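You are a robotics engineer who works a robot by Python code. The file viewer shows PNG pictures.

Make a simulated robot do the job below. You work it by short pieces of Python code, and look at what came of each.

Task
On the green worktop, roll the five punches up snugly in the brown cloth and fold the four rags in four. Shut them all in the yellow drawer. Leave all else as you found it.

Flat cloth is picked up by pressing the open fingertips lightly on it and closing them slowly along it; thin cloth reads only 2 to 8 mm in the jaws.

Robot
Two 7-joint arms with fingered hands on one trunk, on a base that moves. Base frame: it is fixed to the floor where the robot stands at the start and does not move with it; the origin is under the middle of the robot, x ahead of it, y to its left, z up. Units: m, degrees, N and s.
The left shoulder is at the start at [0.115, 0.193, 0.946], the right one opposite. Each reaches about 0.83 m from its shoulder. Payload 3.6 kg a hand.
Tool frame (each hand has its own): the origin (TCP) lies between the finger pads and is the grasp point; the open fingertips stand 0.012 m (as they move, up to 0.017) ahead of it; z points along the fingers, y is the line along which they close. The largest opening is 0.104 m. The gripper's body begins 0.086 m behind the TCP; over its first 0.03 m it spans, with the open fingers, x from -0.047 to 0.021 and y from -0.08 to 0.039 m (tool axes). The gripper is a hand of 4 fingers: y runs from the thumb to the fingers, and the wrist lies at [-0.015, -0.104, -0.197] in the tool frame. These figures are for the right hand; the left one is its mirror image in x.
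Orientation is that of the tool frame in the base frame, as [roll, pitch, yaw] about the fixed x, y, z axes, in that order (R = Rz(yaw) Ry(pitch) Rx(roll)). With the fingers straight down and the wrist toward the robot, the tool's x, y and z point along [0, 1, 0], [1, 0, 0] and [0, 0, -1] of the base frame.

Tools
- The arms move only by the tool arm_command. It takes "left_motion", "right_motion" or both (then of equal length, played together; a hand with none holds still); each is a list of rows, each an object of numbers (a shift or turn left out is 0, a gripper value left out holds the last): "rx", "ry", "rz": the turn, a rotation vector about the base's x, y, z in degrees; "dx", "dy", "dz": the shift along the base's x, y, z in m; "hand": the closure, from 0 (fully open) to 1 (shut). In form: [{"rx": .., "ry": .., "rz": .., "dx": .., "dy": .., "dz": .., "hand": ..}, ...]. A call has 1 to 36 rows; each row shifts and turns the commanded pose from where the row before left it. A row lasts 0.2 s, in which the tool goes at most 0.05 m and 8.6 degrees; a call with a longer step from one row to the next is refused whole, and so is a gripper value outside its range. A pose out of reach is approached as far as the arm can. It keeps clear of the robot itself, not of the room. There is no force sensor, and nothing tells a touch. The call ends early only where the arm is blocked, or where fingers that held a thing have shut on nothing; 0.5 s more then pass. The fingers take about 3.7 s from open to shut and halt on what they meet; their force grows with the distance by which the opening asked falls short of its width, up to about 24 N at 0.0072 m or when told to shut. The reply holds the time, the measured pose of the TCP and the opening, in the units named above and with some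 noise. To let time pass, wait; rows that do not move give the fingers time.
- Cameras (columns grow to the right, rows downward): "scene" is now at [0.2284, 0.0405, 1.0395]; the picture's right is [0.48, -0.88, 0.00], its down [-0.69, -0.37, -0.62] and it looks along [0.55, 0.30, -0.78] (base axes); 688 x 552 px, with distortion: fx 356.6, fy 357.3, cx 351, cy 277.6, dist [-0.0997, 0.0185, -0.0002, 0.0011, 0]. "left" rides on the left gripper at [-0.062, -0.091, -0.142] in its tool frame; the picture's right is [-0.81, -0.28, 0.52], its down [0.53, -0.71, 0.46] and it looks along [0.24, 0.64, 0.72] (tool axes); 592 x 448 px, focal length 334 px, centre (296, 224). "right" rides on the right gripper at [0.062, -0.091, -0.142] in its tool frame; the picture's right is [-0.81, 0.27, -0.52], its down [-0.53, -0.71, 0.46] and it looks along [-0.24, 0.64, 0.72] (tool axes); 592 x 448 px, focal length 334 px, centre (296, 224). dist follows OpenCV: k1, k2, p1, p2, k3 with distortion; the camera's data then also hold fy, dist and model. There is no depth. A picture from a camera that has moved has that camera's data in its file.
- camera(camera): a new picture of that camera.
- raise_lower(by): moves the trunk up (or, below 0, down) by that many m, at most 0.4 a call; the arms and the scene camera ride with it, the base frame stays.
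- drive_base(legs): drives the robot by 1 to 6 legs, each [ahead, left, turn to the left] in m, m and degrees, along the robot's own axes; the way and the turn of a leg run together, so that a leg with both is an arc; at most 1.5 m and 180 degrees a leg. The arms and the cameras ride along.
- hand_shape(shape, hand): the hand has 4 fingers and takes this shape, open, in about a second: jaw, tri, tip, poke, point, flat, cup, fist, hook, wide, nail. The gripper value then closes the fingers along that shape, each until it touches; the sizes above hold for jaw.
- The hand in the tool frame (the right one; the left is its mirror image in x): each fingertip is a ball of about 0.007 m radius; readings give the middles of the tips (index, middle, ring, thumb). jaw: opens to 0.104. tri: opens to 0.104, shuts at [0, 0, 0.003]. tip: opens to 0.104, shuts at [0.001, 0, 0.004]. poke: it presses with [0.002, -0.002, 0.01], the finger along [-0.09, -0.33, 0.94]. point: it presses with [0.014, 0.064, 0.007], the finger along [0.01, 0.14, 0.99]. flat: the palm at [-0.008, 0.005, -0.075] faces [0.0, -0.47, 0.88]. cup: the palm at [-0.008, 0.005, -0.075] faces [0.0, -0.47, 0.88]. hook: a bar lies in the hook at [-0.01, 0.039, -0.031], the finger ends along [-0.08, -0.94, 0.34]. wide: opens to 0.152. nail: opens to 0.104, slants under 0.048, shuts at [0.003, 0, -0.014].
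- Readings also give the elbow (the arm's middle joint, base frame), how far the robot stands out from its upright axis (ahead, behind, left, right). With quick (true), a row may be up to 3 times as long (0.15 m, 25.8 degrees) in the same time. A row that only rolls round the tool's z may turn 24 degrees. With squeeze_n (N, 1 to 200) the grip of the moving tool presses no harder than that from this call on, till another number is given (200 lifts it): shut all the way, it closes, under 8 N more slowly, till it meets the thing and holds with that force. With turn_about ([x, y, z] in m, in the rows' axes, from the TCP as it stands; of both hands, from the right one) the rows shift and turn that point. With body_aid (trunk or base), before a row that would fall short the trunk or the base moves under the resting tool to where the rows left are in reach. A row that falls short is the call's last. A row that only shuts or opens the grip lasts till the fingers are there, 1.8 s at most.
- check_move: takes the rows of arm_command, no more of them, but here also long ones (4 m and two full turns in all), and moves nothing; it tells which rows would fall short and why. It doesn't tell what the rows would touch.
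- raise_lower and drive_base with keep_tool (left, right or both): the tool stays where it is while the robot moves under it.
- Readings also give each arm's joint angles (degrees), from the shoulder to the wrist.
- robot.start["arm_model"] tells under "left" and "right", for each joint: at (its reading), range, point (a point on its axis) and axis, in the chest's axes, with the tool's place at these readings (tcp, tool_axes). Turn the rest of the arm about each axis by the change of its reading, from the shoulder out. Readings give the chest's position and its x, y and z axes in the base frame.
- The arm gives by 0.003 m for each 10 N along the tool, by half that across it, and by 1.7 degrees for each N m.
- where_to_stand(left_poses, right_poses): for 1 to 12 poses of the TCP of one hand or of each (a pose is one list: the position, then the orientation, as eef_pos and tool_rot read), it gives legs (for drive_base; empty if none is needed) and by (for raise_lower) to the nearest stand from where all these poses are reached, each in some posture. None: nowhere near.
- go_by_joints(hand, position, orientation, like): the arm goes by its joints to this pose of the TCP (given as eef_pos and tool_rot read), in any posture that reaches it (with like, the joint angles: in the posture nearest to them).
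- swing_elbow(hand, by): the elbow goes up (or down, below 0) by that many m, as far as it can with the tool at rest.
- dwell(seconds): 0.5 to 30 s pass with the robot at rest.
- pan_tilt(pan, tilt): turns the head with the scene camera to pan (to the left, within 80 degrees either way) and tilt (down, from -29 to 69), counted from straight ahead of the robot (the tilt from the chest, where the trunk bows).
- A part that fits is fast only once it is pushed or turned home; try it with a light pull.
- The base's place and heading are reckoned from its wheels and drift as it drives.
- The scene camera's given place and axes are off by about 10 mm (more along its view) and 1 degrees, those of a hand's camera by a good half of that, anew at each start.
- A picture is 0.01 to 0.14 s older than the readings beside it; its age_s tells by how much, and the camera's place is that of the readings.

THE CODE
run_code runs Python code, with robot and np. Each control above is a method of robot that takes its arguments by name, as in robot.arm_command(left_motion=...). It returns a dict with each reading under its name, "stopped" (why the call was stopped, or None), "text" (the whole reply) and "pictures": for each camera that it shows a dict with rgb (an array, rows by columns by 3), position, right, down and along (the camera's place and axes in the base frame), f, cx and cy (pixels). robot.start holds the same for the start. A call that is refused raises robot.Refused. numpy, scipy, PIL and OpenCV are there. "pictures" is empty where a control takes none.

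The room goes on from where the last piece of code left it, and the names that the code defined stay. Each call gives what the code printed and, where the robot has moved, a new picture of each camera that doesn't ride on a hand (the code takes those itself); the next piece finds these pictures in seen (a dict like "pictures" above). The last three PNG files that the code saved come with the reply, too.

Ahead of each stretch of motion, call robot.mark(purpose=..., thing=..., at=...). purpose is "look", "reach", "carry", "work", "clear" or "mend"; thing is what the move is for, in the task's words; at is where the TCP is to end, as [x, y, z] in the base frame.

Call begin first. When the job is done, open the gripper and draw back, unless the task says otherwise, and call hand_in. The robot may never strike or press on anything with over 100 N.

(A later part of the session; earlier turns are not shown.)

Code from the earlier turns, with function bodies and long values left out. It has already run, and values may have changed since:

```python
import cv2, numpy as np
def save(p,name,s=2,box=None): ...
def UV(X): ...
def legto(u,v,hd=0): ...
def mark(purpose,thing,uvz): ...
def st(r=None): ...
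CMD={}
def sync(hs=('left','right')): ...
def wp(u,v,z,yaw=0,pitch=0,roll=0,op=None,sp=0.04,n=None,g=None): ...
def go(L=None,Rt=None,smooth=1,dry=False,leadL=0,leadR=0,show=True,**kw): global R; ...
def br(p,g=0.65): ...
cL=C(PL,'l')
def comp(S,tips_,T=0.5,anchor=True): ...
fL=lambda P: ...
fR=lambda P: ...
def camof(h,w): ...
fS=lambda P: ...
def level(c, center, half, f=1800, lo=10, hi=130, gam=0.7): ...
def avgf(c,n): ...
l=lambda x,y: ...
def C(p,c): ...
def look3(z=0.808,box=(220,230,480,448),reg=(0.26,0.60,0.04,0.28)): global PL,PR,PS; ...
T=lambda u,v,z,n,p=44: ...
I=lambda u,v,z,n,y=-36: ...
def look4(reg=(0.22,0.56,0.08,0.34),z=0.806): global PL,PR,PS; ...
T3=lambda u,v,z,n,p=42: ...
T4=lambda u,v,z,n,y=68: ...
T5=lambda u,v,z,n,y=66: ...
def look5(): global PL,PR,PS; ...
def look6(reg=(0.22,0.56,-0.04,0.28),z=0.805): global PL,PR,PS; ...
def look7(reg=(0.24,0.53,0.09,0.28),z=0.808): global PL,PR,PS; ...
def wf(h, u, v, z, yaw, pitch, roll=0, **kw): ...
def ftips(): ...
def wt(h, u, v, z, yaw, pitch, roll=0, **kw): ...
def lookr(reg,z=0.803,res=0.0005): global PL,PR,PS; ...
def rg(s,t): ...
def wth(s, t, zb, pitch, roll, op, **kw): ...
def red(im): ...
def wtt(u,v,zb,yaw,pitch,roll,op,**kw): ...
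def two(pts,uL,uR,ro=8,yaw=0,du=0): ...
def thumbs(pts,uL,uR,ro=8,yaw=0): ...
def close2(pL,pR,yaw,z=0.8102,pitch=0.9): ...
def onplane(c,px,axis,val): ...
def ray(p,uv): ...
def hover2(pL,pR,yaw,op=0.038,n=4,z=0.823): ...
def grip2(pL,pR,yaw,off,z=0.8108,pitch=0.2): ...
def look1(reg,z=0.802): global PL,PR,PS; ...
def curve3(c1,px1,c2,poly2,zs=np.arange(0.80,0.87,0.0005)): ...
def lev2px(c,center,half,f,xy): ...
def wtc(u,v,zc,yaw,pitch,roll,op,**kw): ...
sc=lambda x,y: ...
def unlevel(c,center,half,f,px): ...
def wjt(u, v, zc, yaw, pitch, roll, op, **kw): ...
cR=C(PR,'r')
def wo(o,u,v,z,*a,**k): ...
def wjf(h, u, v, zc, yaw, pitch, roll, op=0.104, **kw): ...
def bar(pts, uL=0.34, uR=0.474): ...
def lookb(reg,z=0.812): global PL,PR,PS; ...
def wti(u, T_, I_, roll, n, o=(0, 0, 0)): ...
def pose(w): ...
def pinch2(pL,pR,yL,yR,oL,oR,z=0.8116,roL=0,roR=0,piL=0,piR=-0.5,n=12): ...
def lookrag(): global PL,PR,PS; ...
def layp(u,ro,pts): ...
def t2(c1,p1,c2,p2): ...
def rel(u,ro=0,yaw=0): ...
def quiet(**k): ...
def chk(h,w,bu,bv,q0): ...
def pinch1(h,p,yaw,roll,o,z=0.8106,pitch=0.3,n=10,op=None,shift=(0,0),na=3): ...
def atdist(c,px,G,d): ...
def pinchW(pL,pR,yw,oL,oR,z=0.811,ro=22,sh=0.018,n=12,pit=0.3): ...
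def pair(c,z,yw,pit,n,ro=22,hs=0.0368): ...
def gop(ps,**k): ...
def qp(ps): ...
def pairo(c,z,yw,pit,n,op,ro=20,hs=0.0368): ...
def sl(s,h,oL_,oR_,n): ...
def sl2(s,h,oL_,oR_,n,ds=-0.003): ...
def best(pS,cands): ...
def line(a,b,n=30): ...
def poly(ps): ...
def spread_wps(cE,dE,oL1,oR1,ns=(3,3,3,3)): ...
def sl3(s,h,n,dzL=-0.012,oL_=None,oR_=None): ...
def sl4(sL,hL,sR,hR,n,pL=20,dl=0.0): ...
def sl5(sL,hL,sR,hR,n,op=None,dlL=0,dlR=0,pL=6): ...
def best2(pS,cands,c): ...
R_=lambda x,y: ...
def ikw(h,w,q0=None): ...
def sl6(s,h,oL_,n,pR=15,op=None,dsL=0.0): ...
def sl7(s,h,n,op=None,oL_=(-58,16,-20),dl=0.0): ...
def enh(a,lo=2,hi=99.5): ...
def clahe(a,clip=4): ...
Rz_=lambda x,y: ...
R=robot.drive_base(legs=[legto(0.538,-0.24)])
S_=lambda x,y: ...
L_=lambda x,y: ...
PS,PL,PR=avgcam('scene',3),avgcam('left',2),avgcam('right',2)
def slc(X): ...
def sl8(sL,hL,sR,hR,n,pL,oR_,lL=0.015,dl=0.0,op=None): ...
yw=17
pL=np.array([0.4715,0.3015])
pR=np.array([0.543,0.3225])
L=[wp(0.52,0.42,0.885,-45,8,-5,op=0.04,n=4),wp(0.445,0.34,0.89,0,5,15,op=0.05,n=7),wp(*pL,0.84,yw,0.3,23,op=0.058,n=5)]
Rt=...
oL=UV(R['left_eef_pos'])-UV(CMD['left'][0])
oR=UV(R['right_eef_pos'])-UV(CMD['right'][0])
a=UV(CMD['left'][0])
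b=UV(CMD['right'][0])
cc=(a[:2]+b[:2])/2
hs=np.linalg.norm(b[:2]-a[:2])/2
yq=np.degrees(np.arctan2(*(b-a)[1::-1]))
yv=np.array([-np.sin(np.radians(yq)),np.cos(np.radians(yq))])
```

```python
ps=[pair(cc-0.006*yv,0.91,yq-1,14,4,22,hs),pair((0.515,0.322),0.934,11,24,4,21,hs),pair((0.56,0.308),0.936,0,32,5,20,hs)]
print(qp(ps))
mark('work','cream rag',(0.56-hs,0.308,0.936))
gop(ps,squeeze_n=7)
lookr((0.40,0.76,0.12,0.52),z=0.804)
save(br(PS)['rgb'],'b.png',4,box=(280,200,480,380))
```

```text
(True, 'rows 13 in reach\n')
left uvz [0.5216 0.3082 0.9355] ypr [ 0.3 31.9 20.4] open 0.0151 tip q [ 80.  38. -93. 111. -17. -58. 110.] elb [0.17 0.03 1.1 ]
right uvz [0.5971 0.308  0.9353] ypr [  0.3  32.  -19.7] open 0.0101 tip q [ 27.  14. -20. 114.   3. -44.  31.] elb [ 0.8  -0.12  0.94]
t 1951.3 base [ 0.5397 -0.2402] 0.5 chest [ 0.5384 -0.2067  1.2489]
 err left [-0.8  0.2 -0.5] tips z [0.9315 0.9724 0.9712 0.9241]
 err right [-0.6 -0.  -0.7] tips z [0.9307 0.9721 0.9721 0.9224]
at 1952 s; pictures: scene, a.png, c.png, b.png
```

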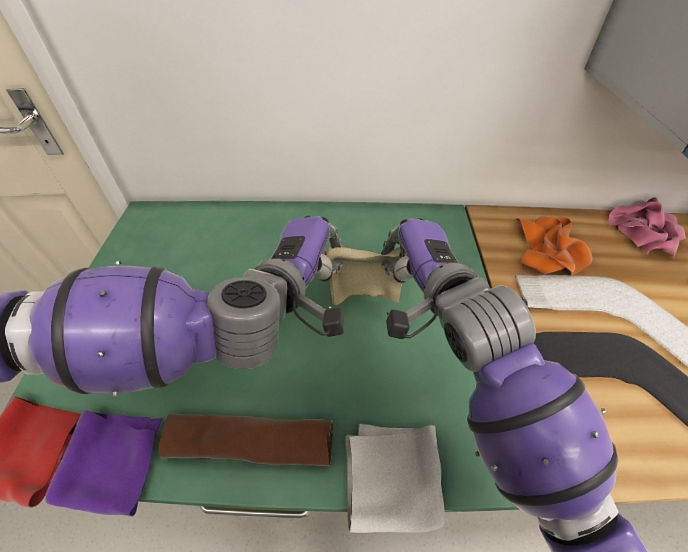

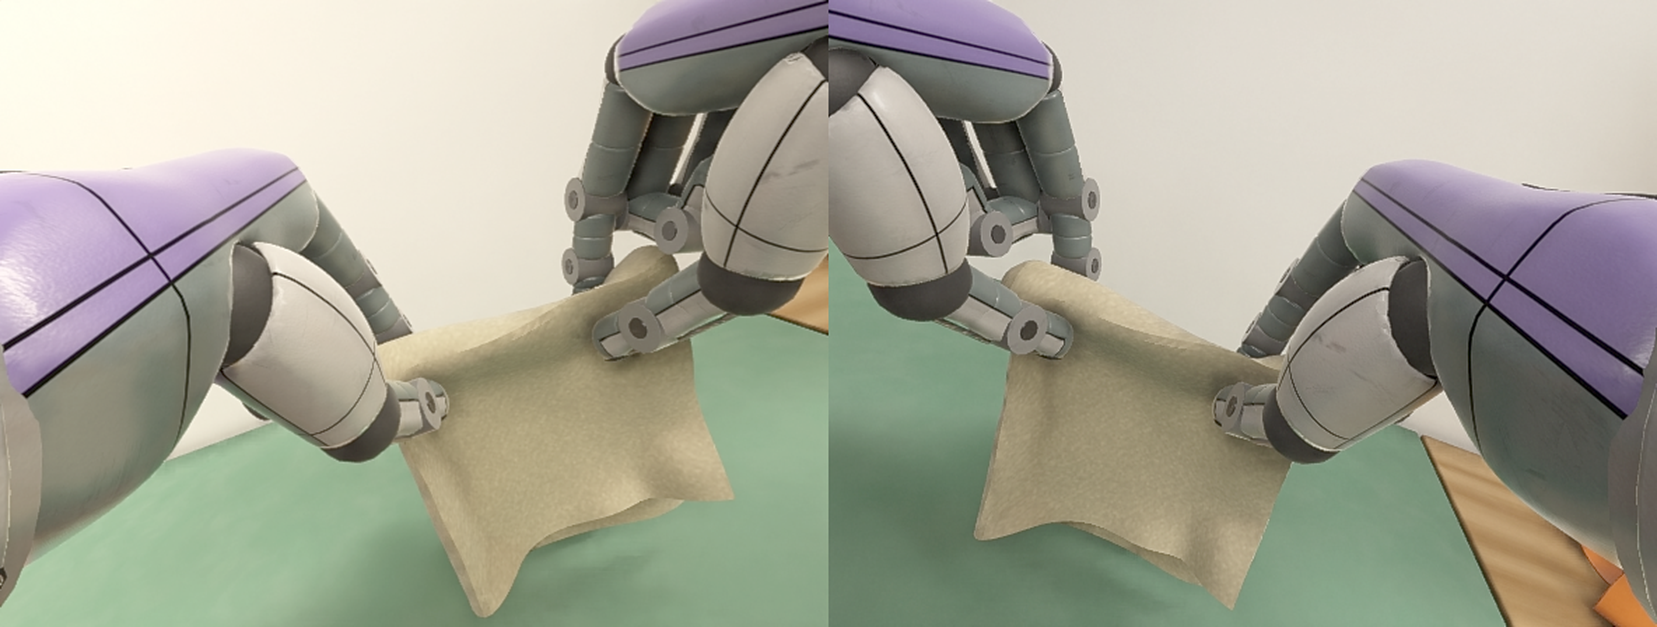

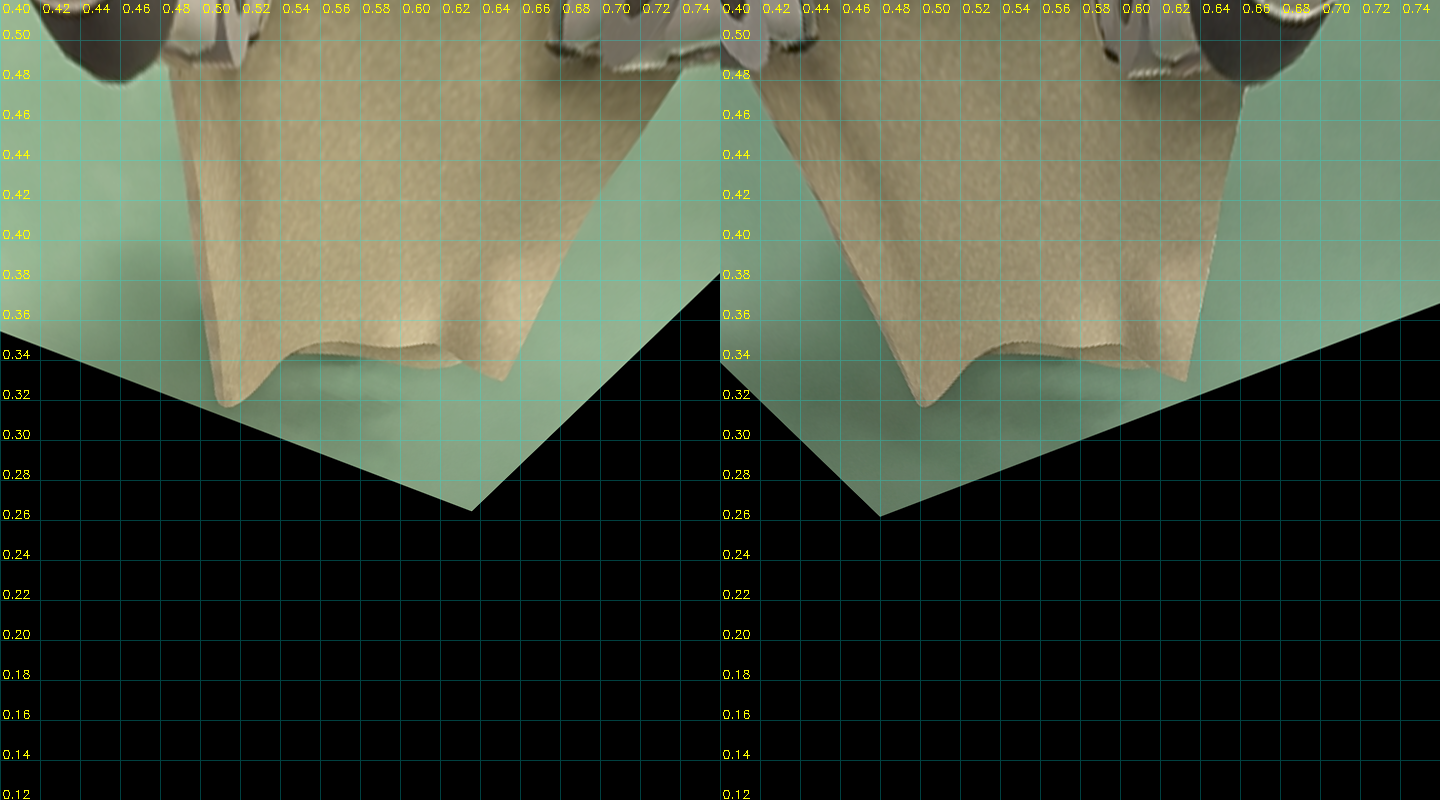

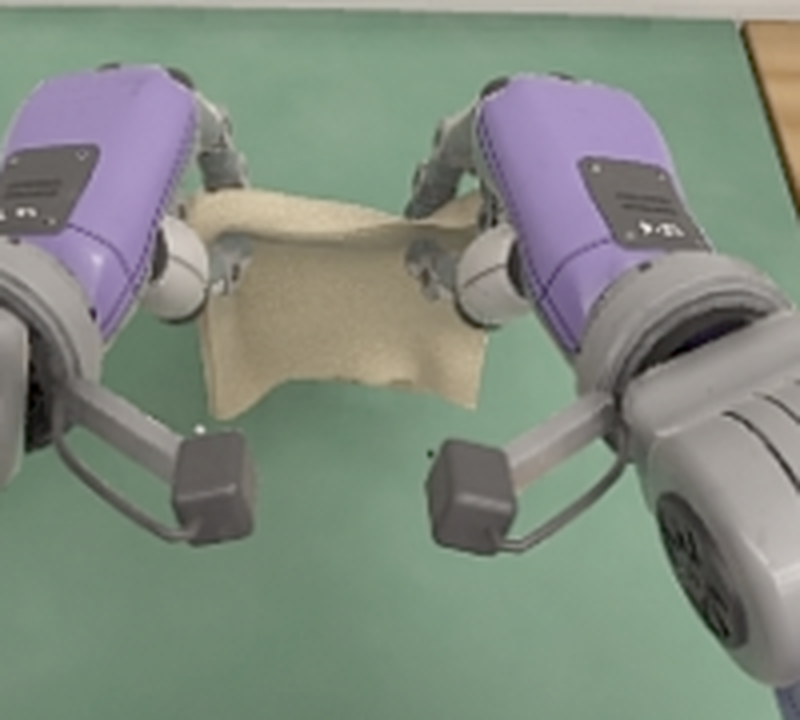

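```python
print({k:R[k] for k in R if 'out' in k.lower() or 'stand' in k.lower()})
mark('carry','cream rag',(0.72-hs,0.168,0.936))
R=robot.drive_base(legs=[legto(0.70,-0.38)]);sync();st()
u0=0.742
lay=[(0.146,0.923,37),(0.120,0.906,42),(0.090,0.891,46),(0.055,0.875,50),(0.022,0.853,54),(-0.003,0.831,58),(-0.015,0.818,61)]
ps=[pair((u0-0.008,0.16),0.934,0,33,2,20,hs)]+[pair((u0,v),z,0,p,2,20,hs) for v,z,p in lay]
print(qp(ps))
lookr((0.50,0.90,-0.08,0.32),z=0.804)
```

```text
{"left joints allow a turn about the tool's z of": [330.0, -120.0], "right joints allow a turn about the tool's z of": [30.0, -50.0], 'stands out': [0.57, 0.26, 0.42, 0.32]}
left uvz [0.683  0.171  0.9358] ypr [-0.1 31.8 20. ] open 0.0151 tip q [ 80.  38. -93. 111. -16. -58. 110.] elb [ 0.34 -0.1   1.1 ]
right uvz [0.759  0.1704 0.9354] ypr [  0.1  32.  -19.7] open 0.0101 tip q [ 27.  14. -20. 114.   3. -44.  31.] elb [ 0.96 -0.26  0.94]
t 1954.1 base [ 0.6988 -0.3748] 0.5 chest [ 0.6995 -0.3442  1.2489]
(True, 'rows 16 in reach\n')
at 1955 s; pictures: scene, a.png, b.png, c.png
```

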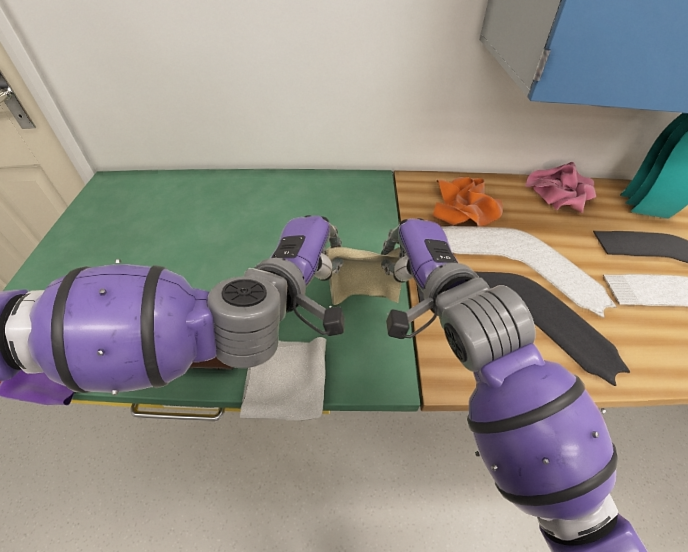

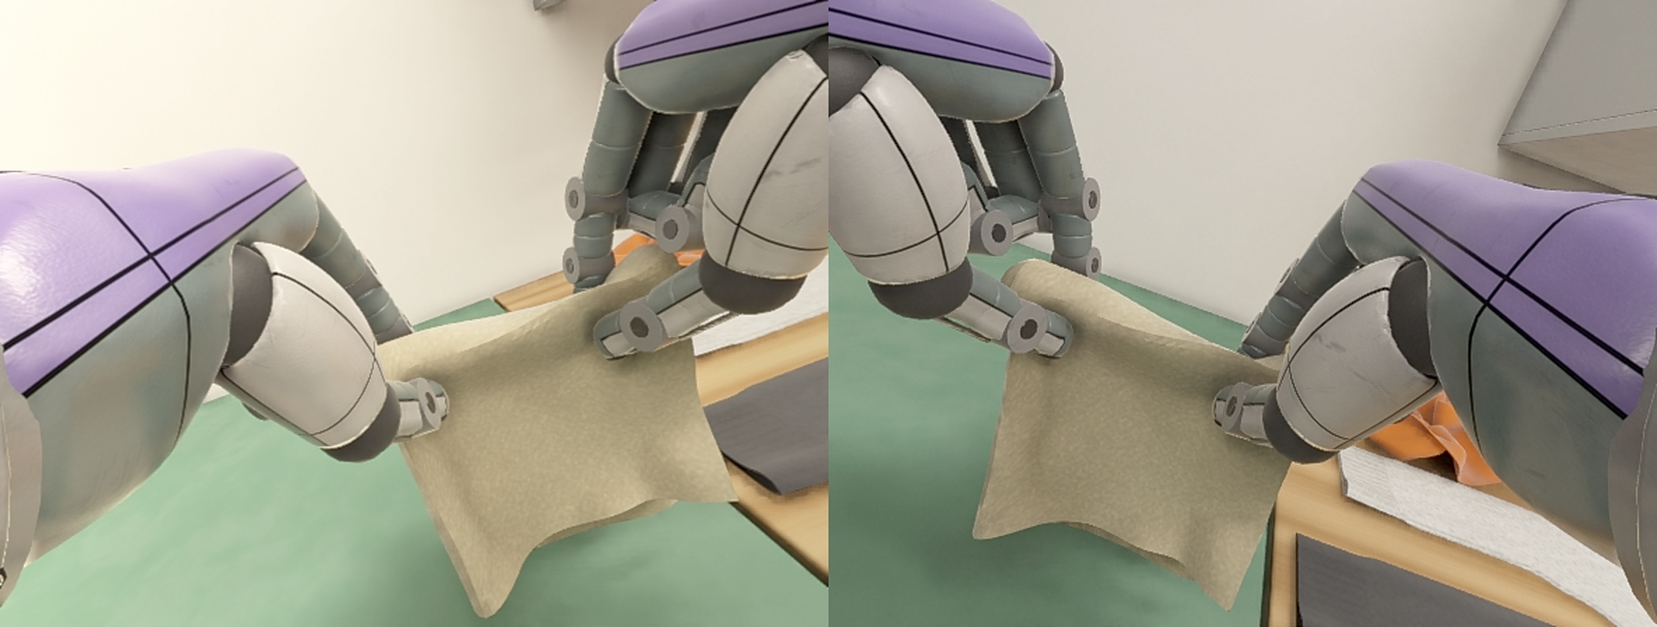

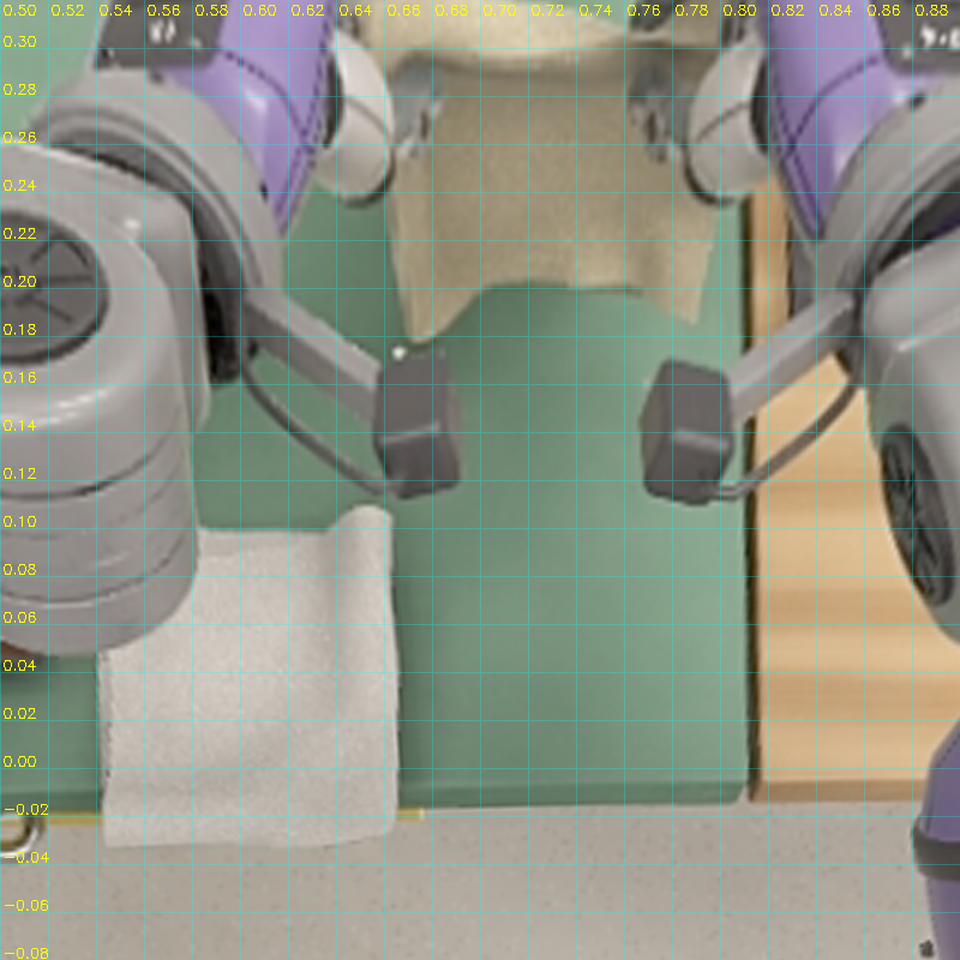

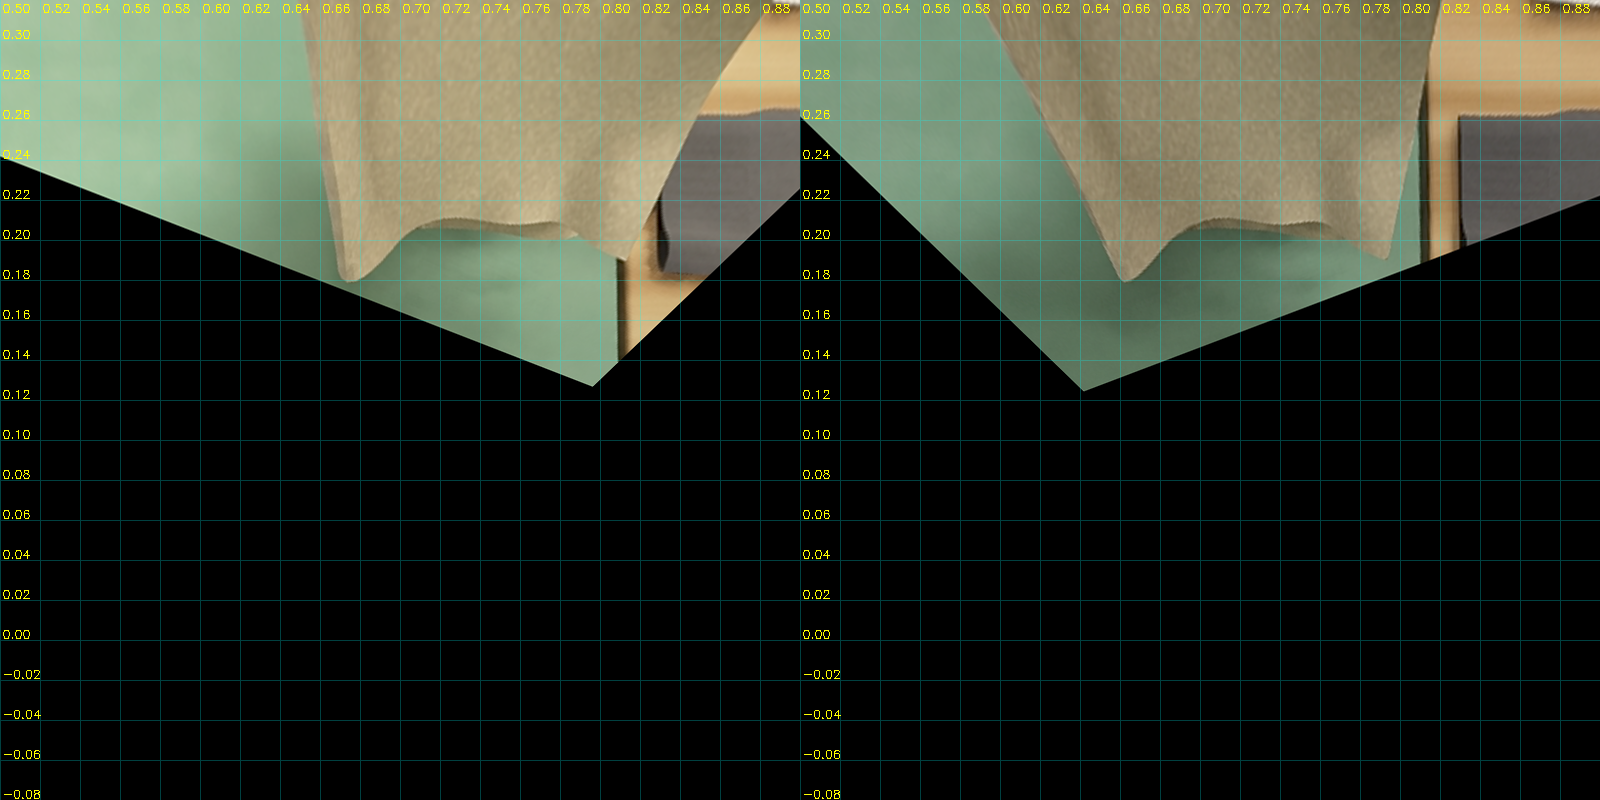

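```python
u0=0.734
ps=[pair((u0-0.004,0.16),0.933,0,33,2,20,hs)]+[pair((u0,v),z,0,p,2,20,hs) for v,z,p in lay]
mark('carry','cream rag',(u0-hs,-0.015,0.818))
gop(ps,squeeze_n=7);ftips()
lookr((0.55,0.90,-0.08,0.22),z=0.806)
```

```text
left uvz [ 0.6968 -0.0157  0.8178] ypr [-0.2 61.2 19.8] open 0.0128 tip q [  48.   29. -109.   94.  -83.  -87.  131.] elb [ 0.38 -0.2   0.98]
right uvz [ 0.7724 -0.0148  0.8175] ypr [  0.3  60.8 -19.5] open 0.0101 tip q [-12.   2.  -8.  97. -14.  35.  20.] elb [ 0.9  -0.47  0.96]
t 1958.5 base [ 0.699 -0.375] 0.5 chest [ 0.6996 -0.344   1.2486]
 err left [ 0.5 -0.7 -0.2] tips z [0.8168 0.8347 0.8326 0.8038]
 err right [ 0.8  0.2 -0.5] tips z [0.8162 0.8345 0.8337 0.8025]
left [[0.6982, -0.0111, 0.8238], [0.6689, -0.0633, 0.8417], [0.6514, -0.0648, 0.8396], [0.6977, -0.0192, 0.8108]]
right [[0.7703, -0.0093, 0.8232], [0.7998, -0.0621, 0.8415], [0.8181, -0.0636, 0.8407], [0.7708, -0.0171, 0.8095]]
at 1958 s; pictures: scene, a.png, b.png, c.png
```

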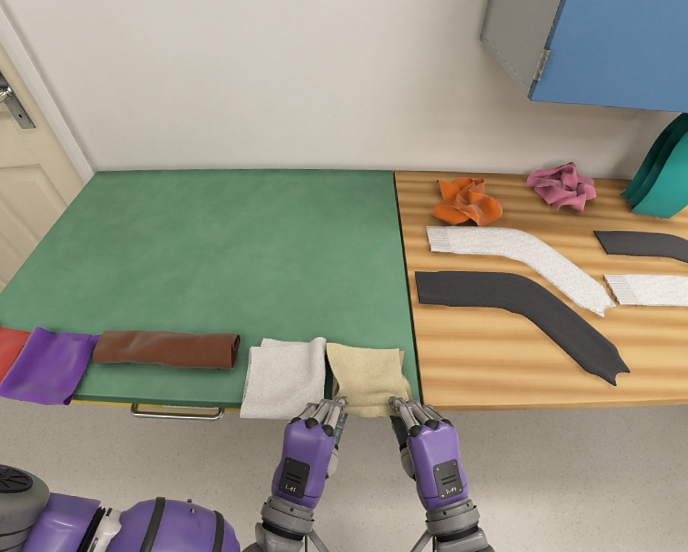

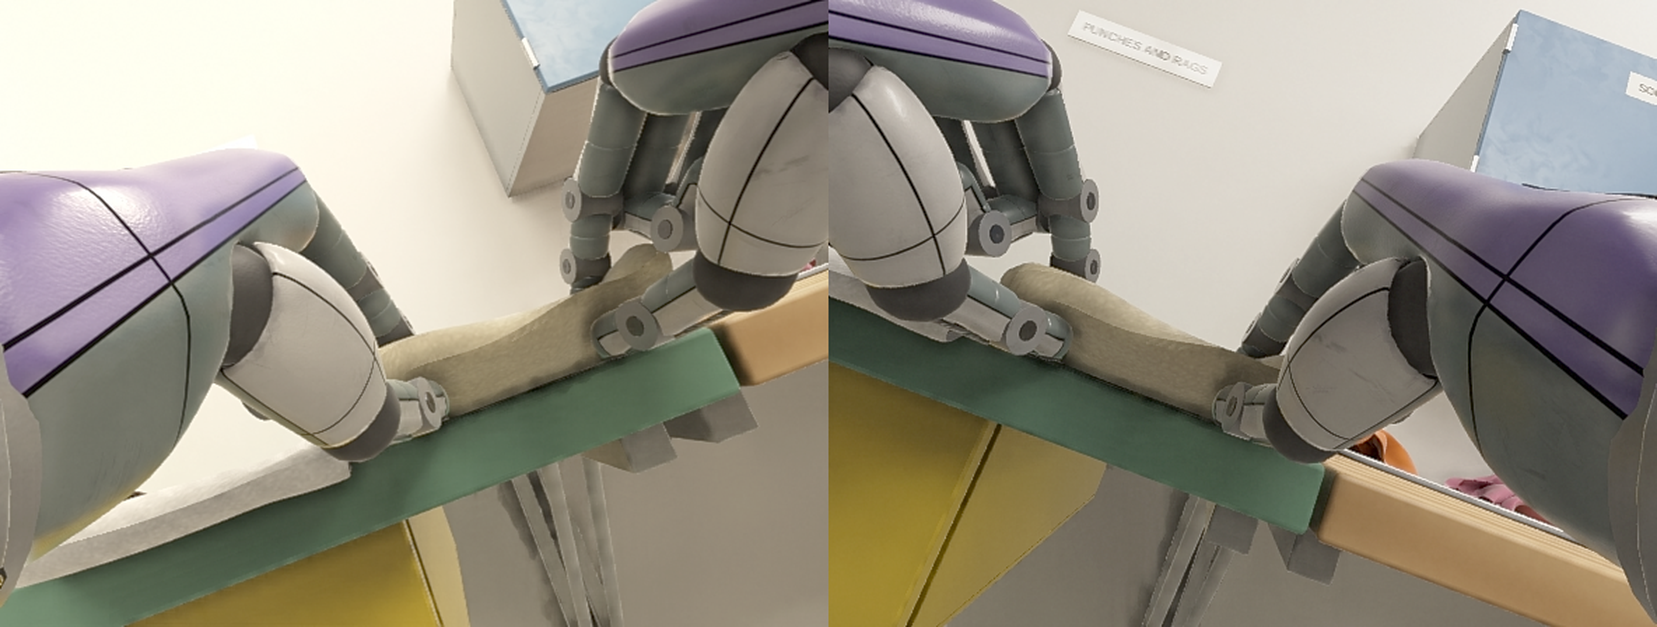

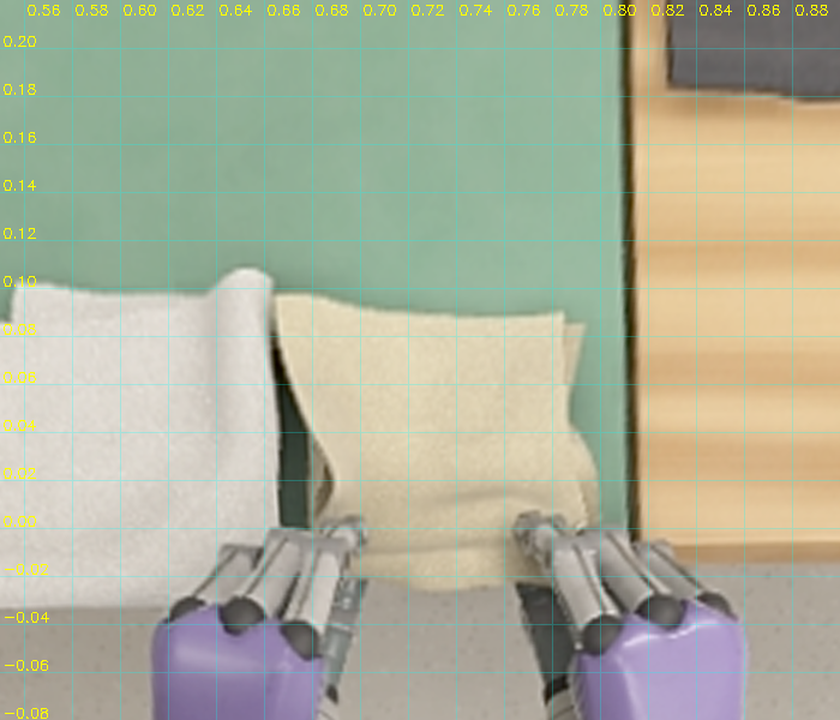

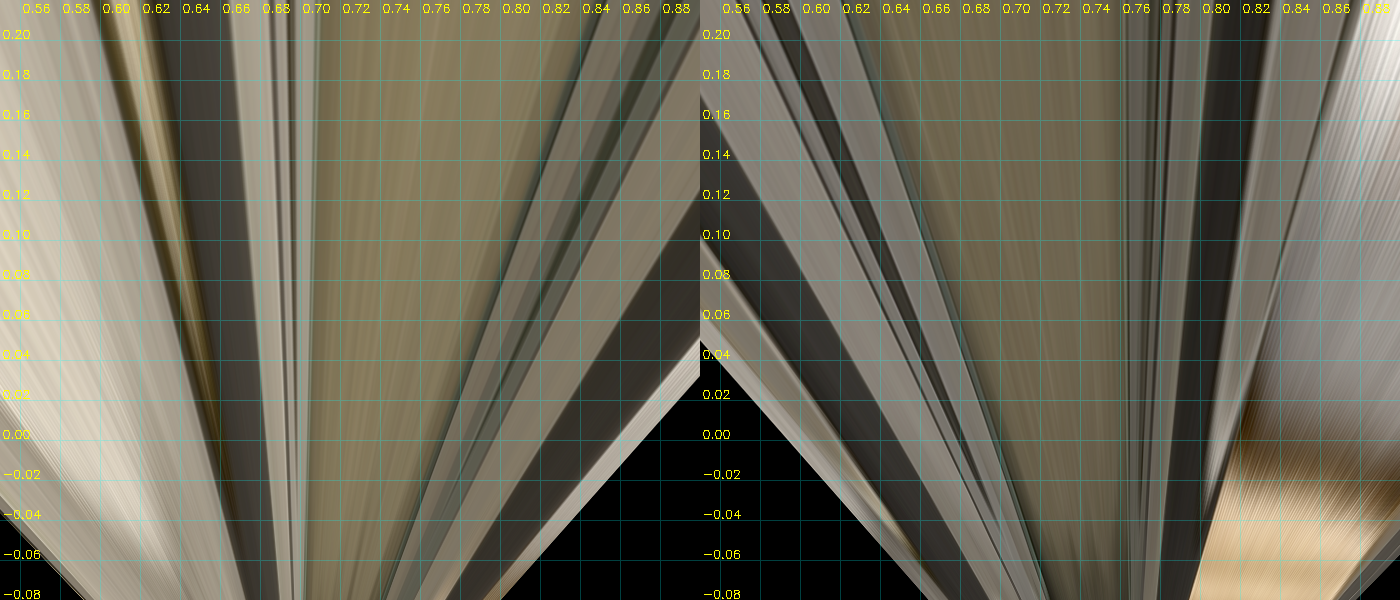

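```python
mark('clear','cream rag',(u0-hs,-0.072,0.85))
ps=[pairo((u0,-0.018),0.818,0,61,5,0.028,20,hs),pairo((u0,-0.058),0.822,0,60,3,0.032,20,hs),pairo((u0,-0.072),0.85,0,55,2,0.032,20,hs)]
gop(ps,squeeze_n=7)
lookr((0.50,0.90,-0.08,0.22),z=0.808)
save(br(PS)['rgb'],'c.png',5,box=(230,310,450,440))
```

```text
left uvz [ 0.6969 -0.0721  0.8496] ypr [-0.2 54.8 19.9] open 0.0328 tip q [  45.   33. -112.  110.  -81.  -89.  120.] elb [ 0.36 -0.22  0.99]
right uvz [ 0.7723 -0.0719  0.8499] ypr [  0.2  55.1 -20. ] open 0.0313 tip q [-23.  14. -18. 113.  14.  26.  -4.] elb [ 0.96 -0.51  1.  ]
t 1962.2 base [ 0.699 -0.375] 0.5 chest [ 0.6995 -0.3441  1.2492]
 err left [ 0.5 -0.1 -0.4] tips z [0.8599 0.8643 0.8621 0.8215]
 err right [ 0.7  0.1 -0.1] tips z [0.8594 0.8631 0.8621 0.8218]
at 1962 s; pictures: scene, a.png, b.png, c.png
```

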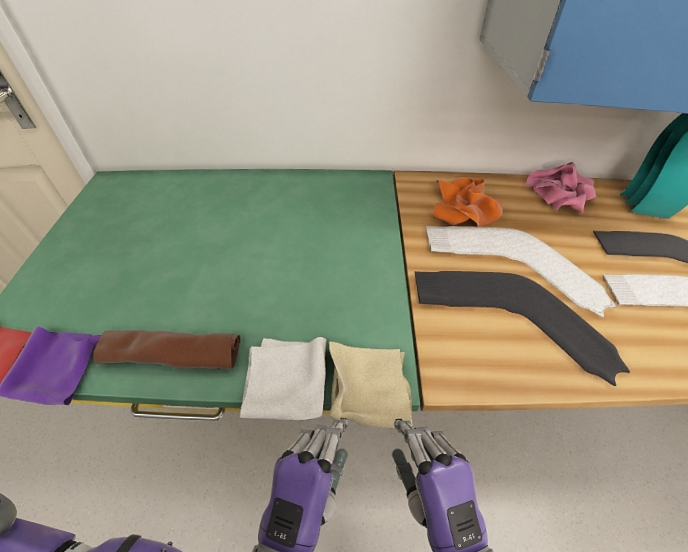

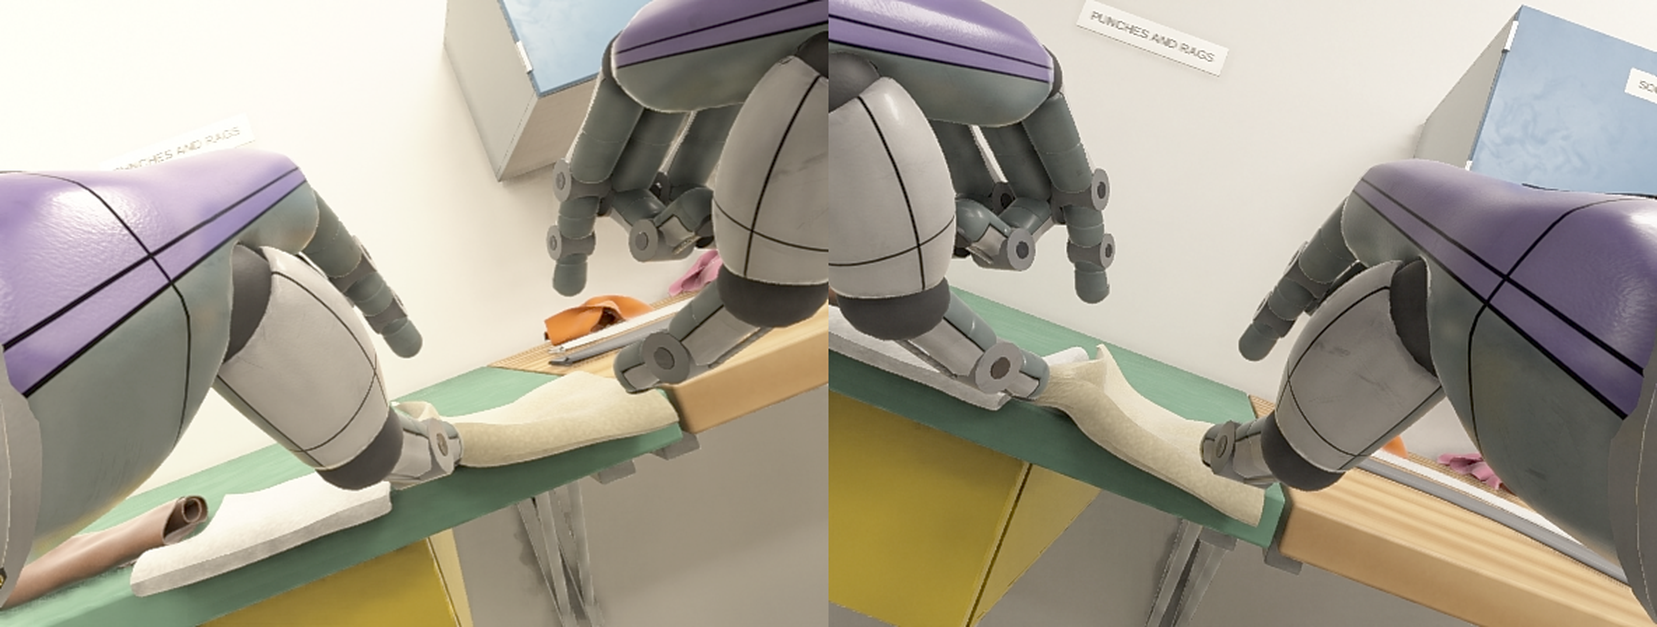

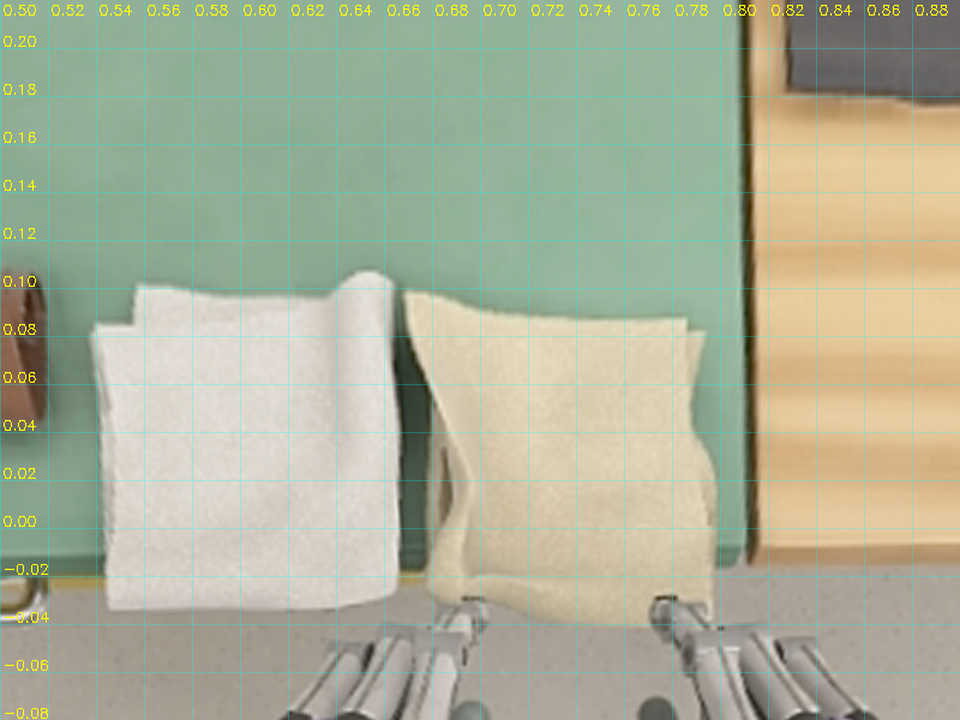

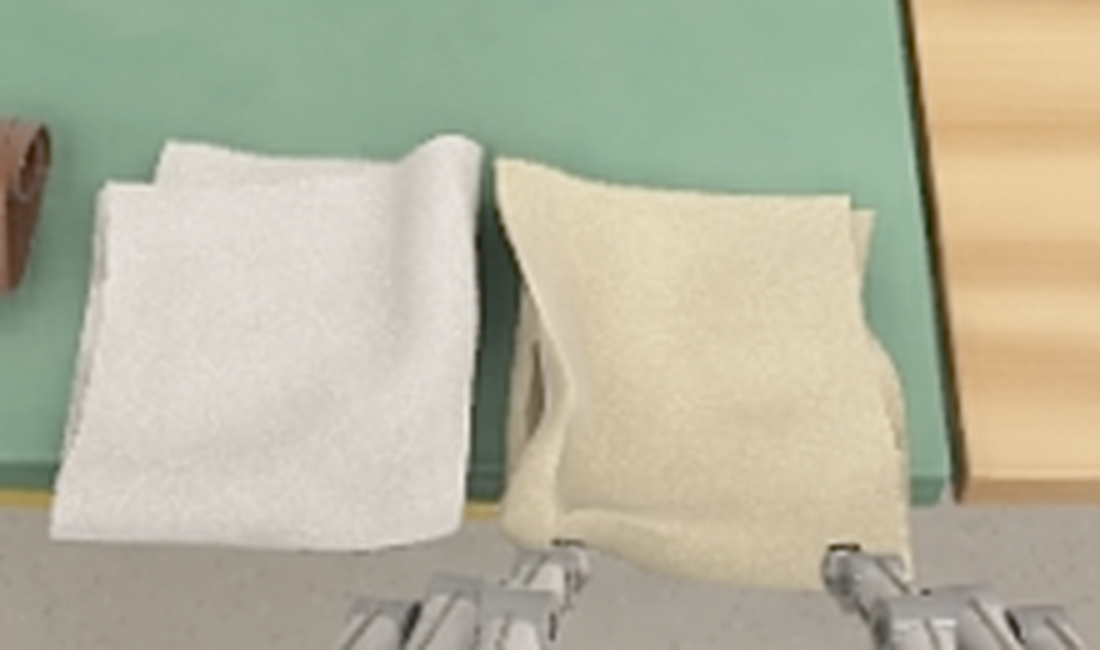

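```python
save(br(PR)['rgb'],'a.png',5,box=(100,210,340,400))
save(br(PL)['rgb'],'b.png',5,box=(250,230,500,380))
```

```text
at 1962 s; pictures: a.png, b.png
```

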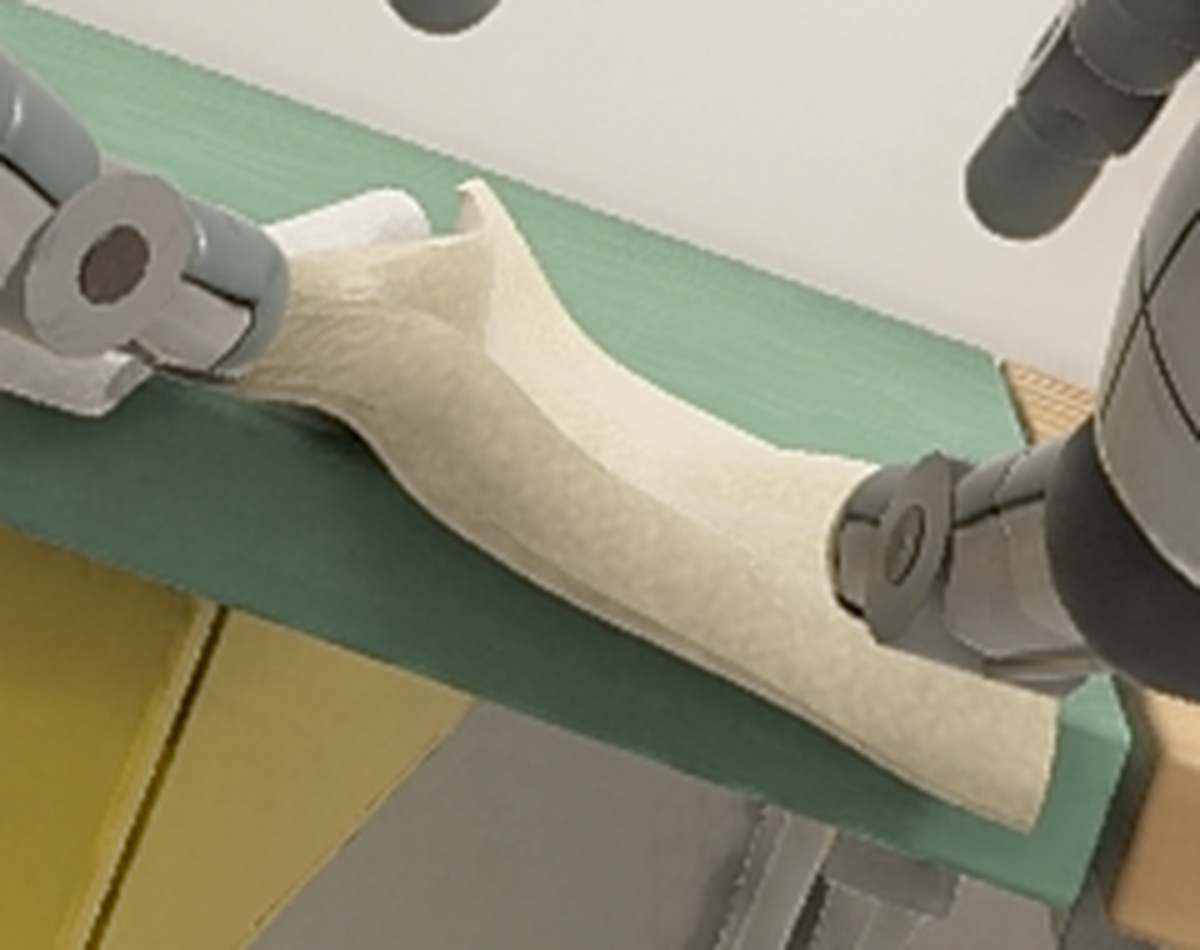

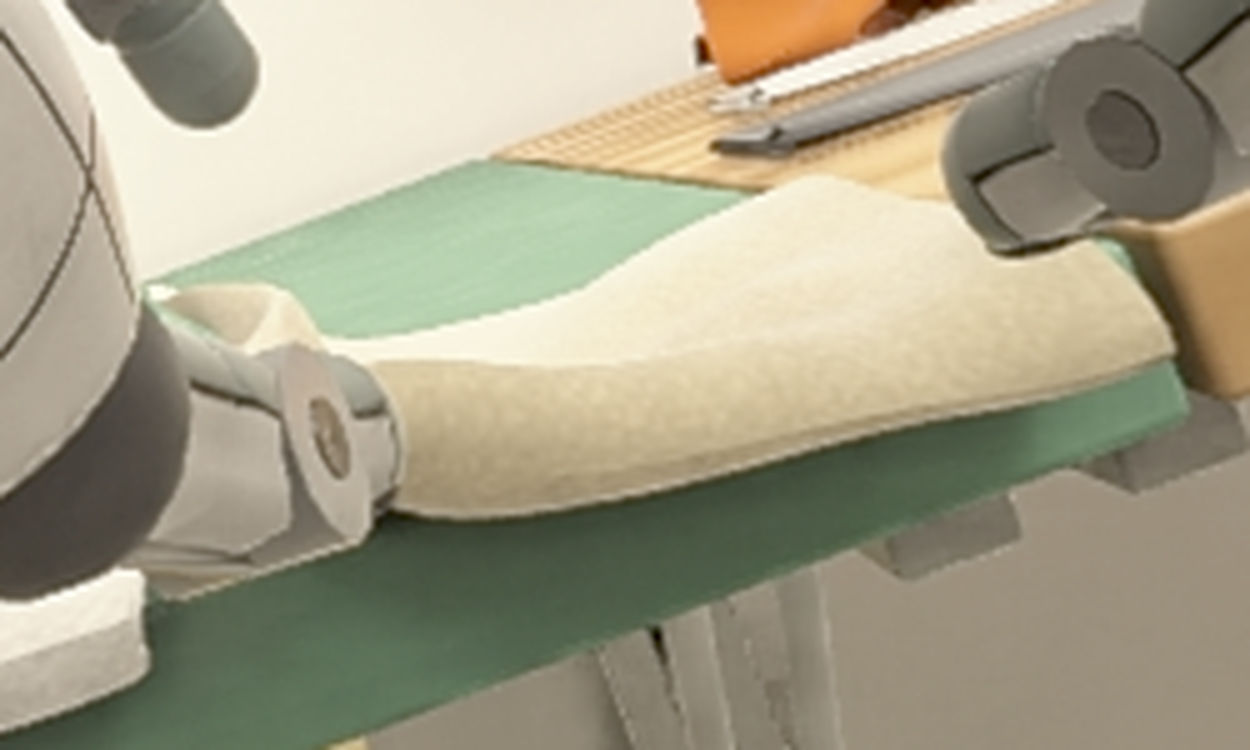

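```python
save(br(PR,0.6)['rgb'],'a.png',3.5,box=(0,240,380,448))
save(br(PL,0.6)['rgb'],'b.png',3.5,box=(120,300,500,448))
```

```text
at 1962 s; pictures: a.png, b.png
```

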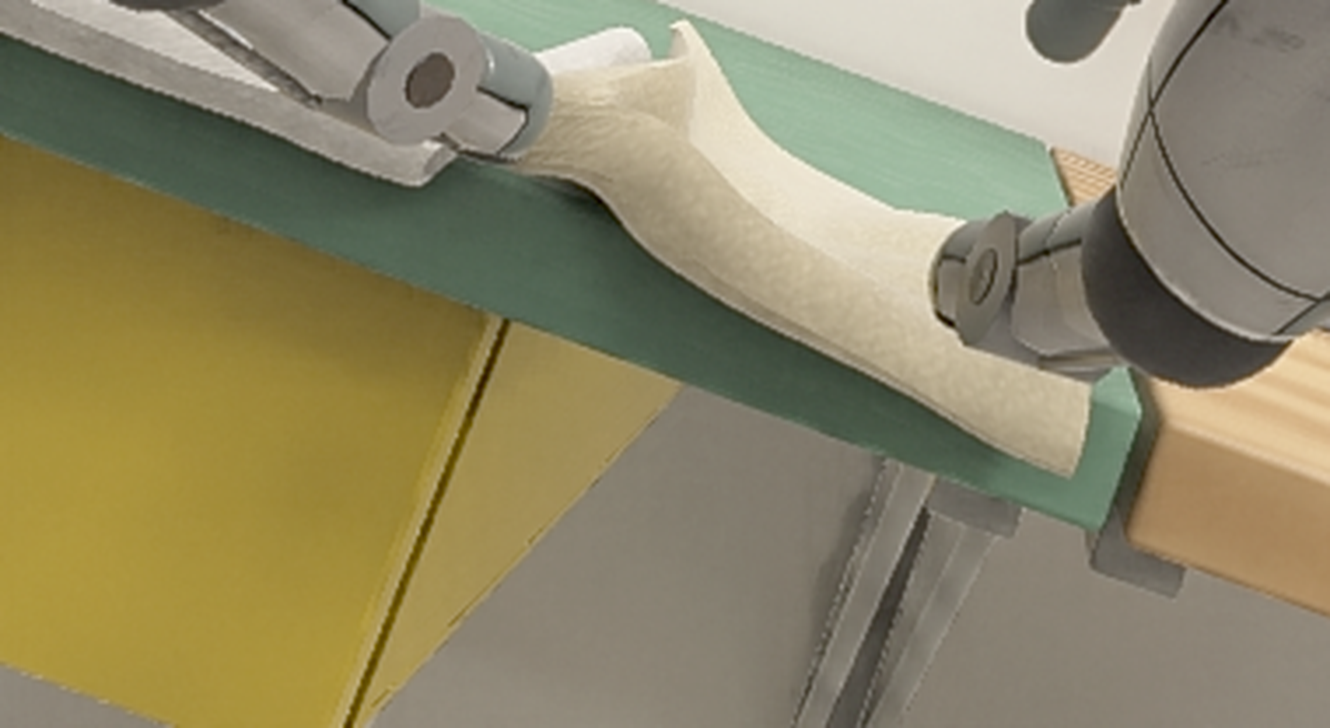

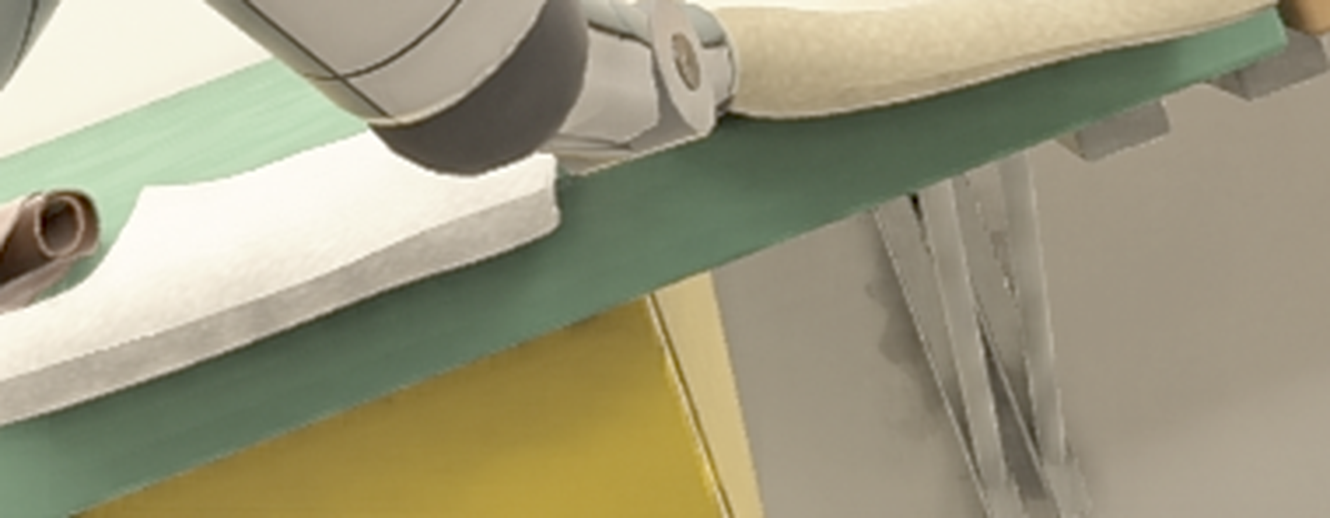

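```python
def onpl(c,px,axis,val):
    o=UV(np.array(c['position']));X=UV(np.array(c['position'])+ray(c,np.array(px,float)).ravel());d=X-o
    return np.round(o+d*(val-o[axis])/d[axis],4)
print(UV(cR['position']),UV(cL['position']))
r=lambda x,y:(x/3.5,240+y/3.5)
l=lambda x,y:(120+x/3.5,300+y/3.5)
# panel/housing gap line: intersect planes from both cams
def plane2(c,a,b):
    o=np.array(c['position']);n=np.cross(ray(c,np.array(a,float)).ravel(),ray(c,np.array(b,float)).ravel());return o,n/np.linalg.norm(n)
o2,n2=plane2(cL,l(651,296),l(730,517))
for px in (r(507,322),r(350,724)):
    o=np.array(cR['position']);d=ray(cR,np.array(px,float)).ravel();t=((o2-o)@n2)/(d@n2);print(UV(o+t*d))
for px in (r(682,386),r(530,545),r(365,720)): print('side bottom',onpl(cR,px,0,0.655))
for px in (r(0,660),r(165,724)): print('panel bottom',onpl(cR,px,1,0.035))
for px in (r(0,132),r(500,312),r(1100,530)): print('slab bottom',onpl(cR,px,1,-0.008))
for px in (l(712,272),l(762,517)): print('left cam side',onpl(cL,px,0,0.655))
```

```text
[ 0.7655 -0.2531  0.8607] [ 0.701  -0.2495  0.8593]
[0.6669 0.0513 0.7516]
[0.6671 0.0506 0.65  ]
side bottom [0.655  0.4011 0.6263]
side bottom [0.655  0.2078 0.6223]
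side bottom [0.655  0.0989 0.6189]
panel bottom [0.5906 0.035  0.6472]
panel bottom [0.632  0.035  0.6468]
slab bottom [ 0.5745 -0.008   0.7735]
slab bottom [ 0.684  -0.008   0.7742]
slab bottom [ 0.8134 -0.008   0.7746]
left cam side [0.655  0.524  0.5831]
left cam side [0.655  0.2685 0.5746]
at 1962 s; pictures: none, as the robot has not moved
```

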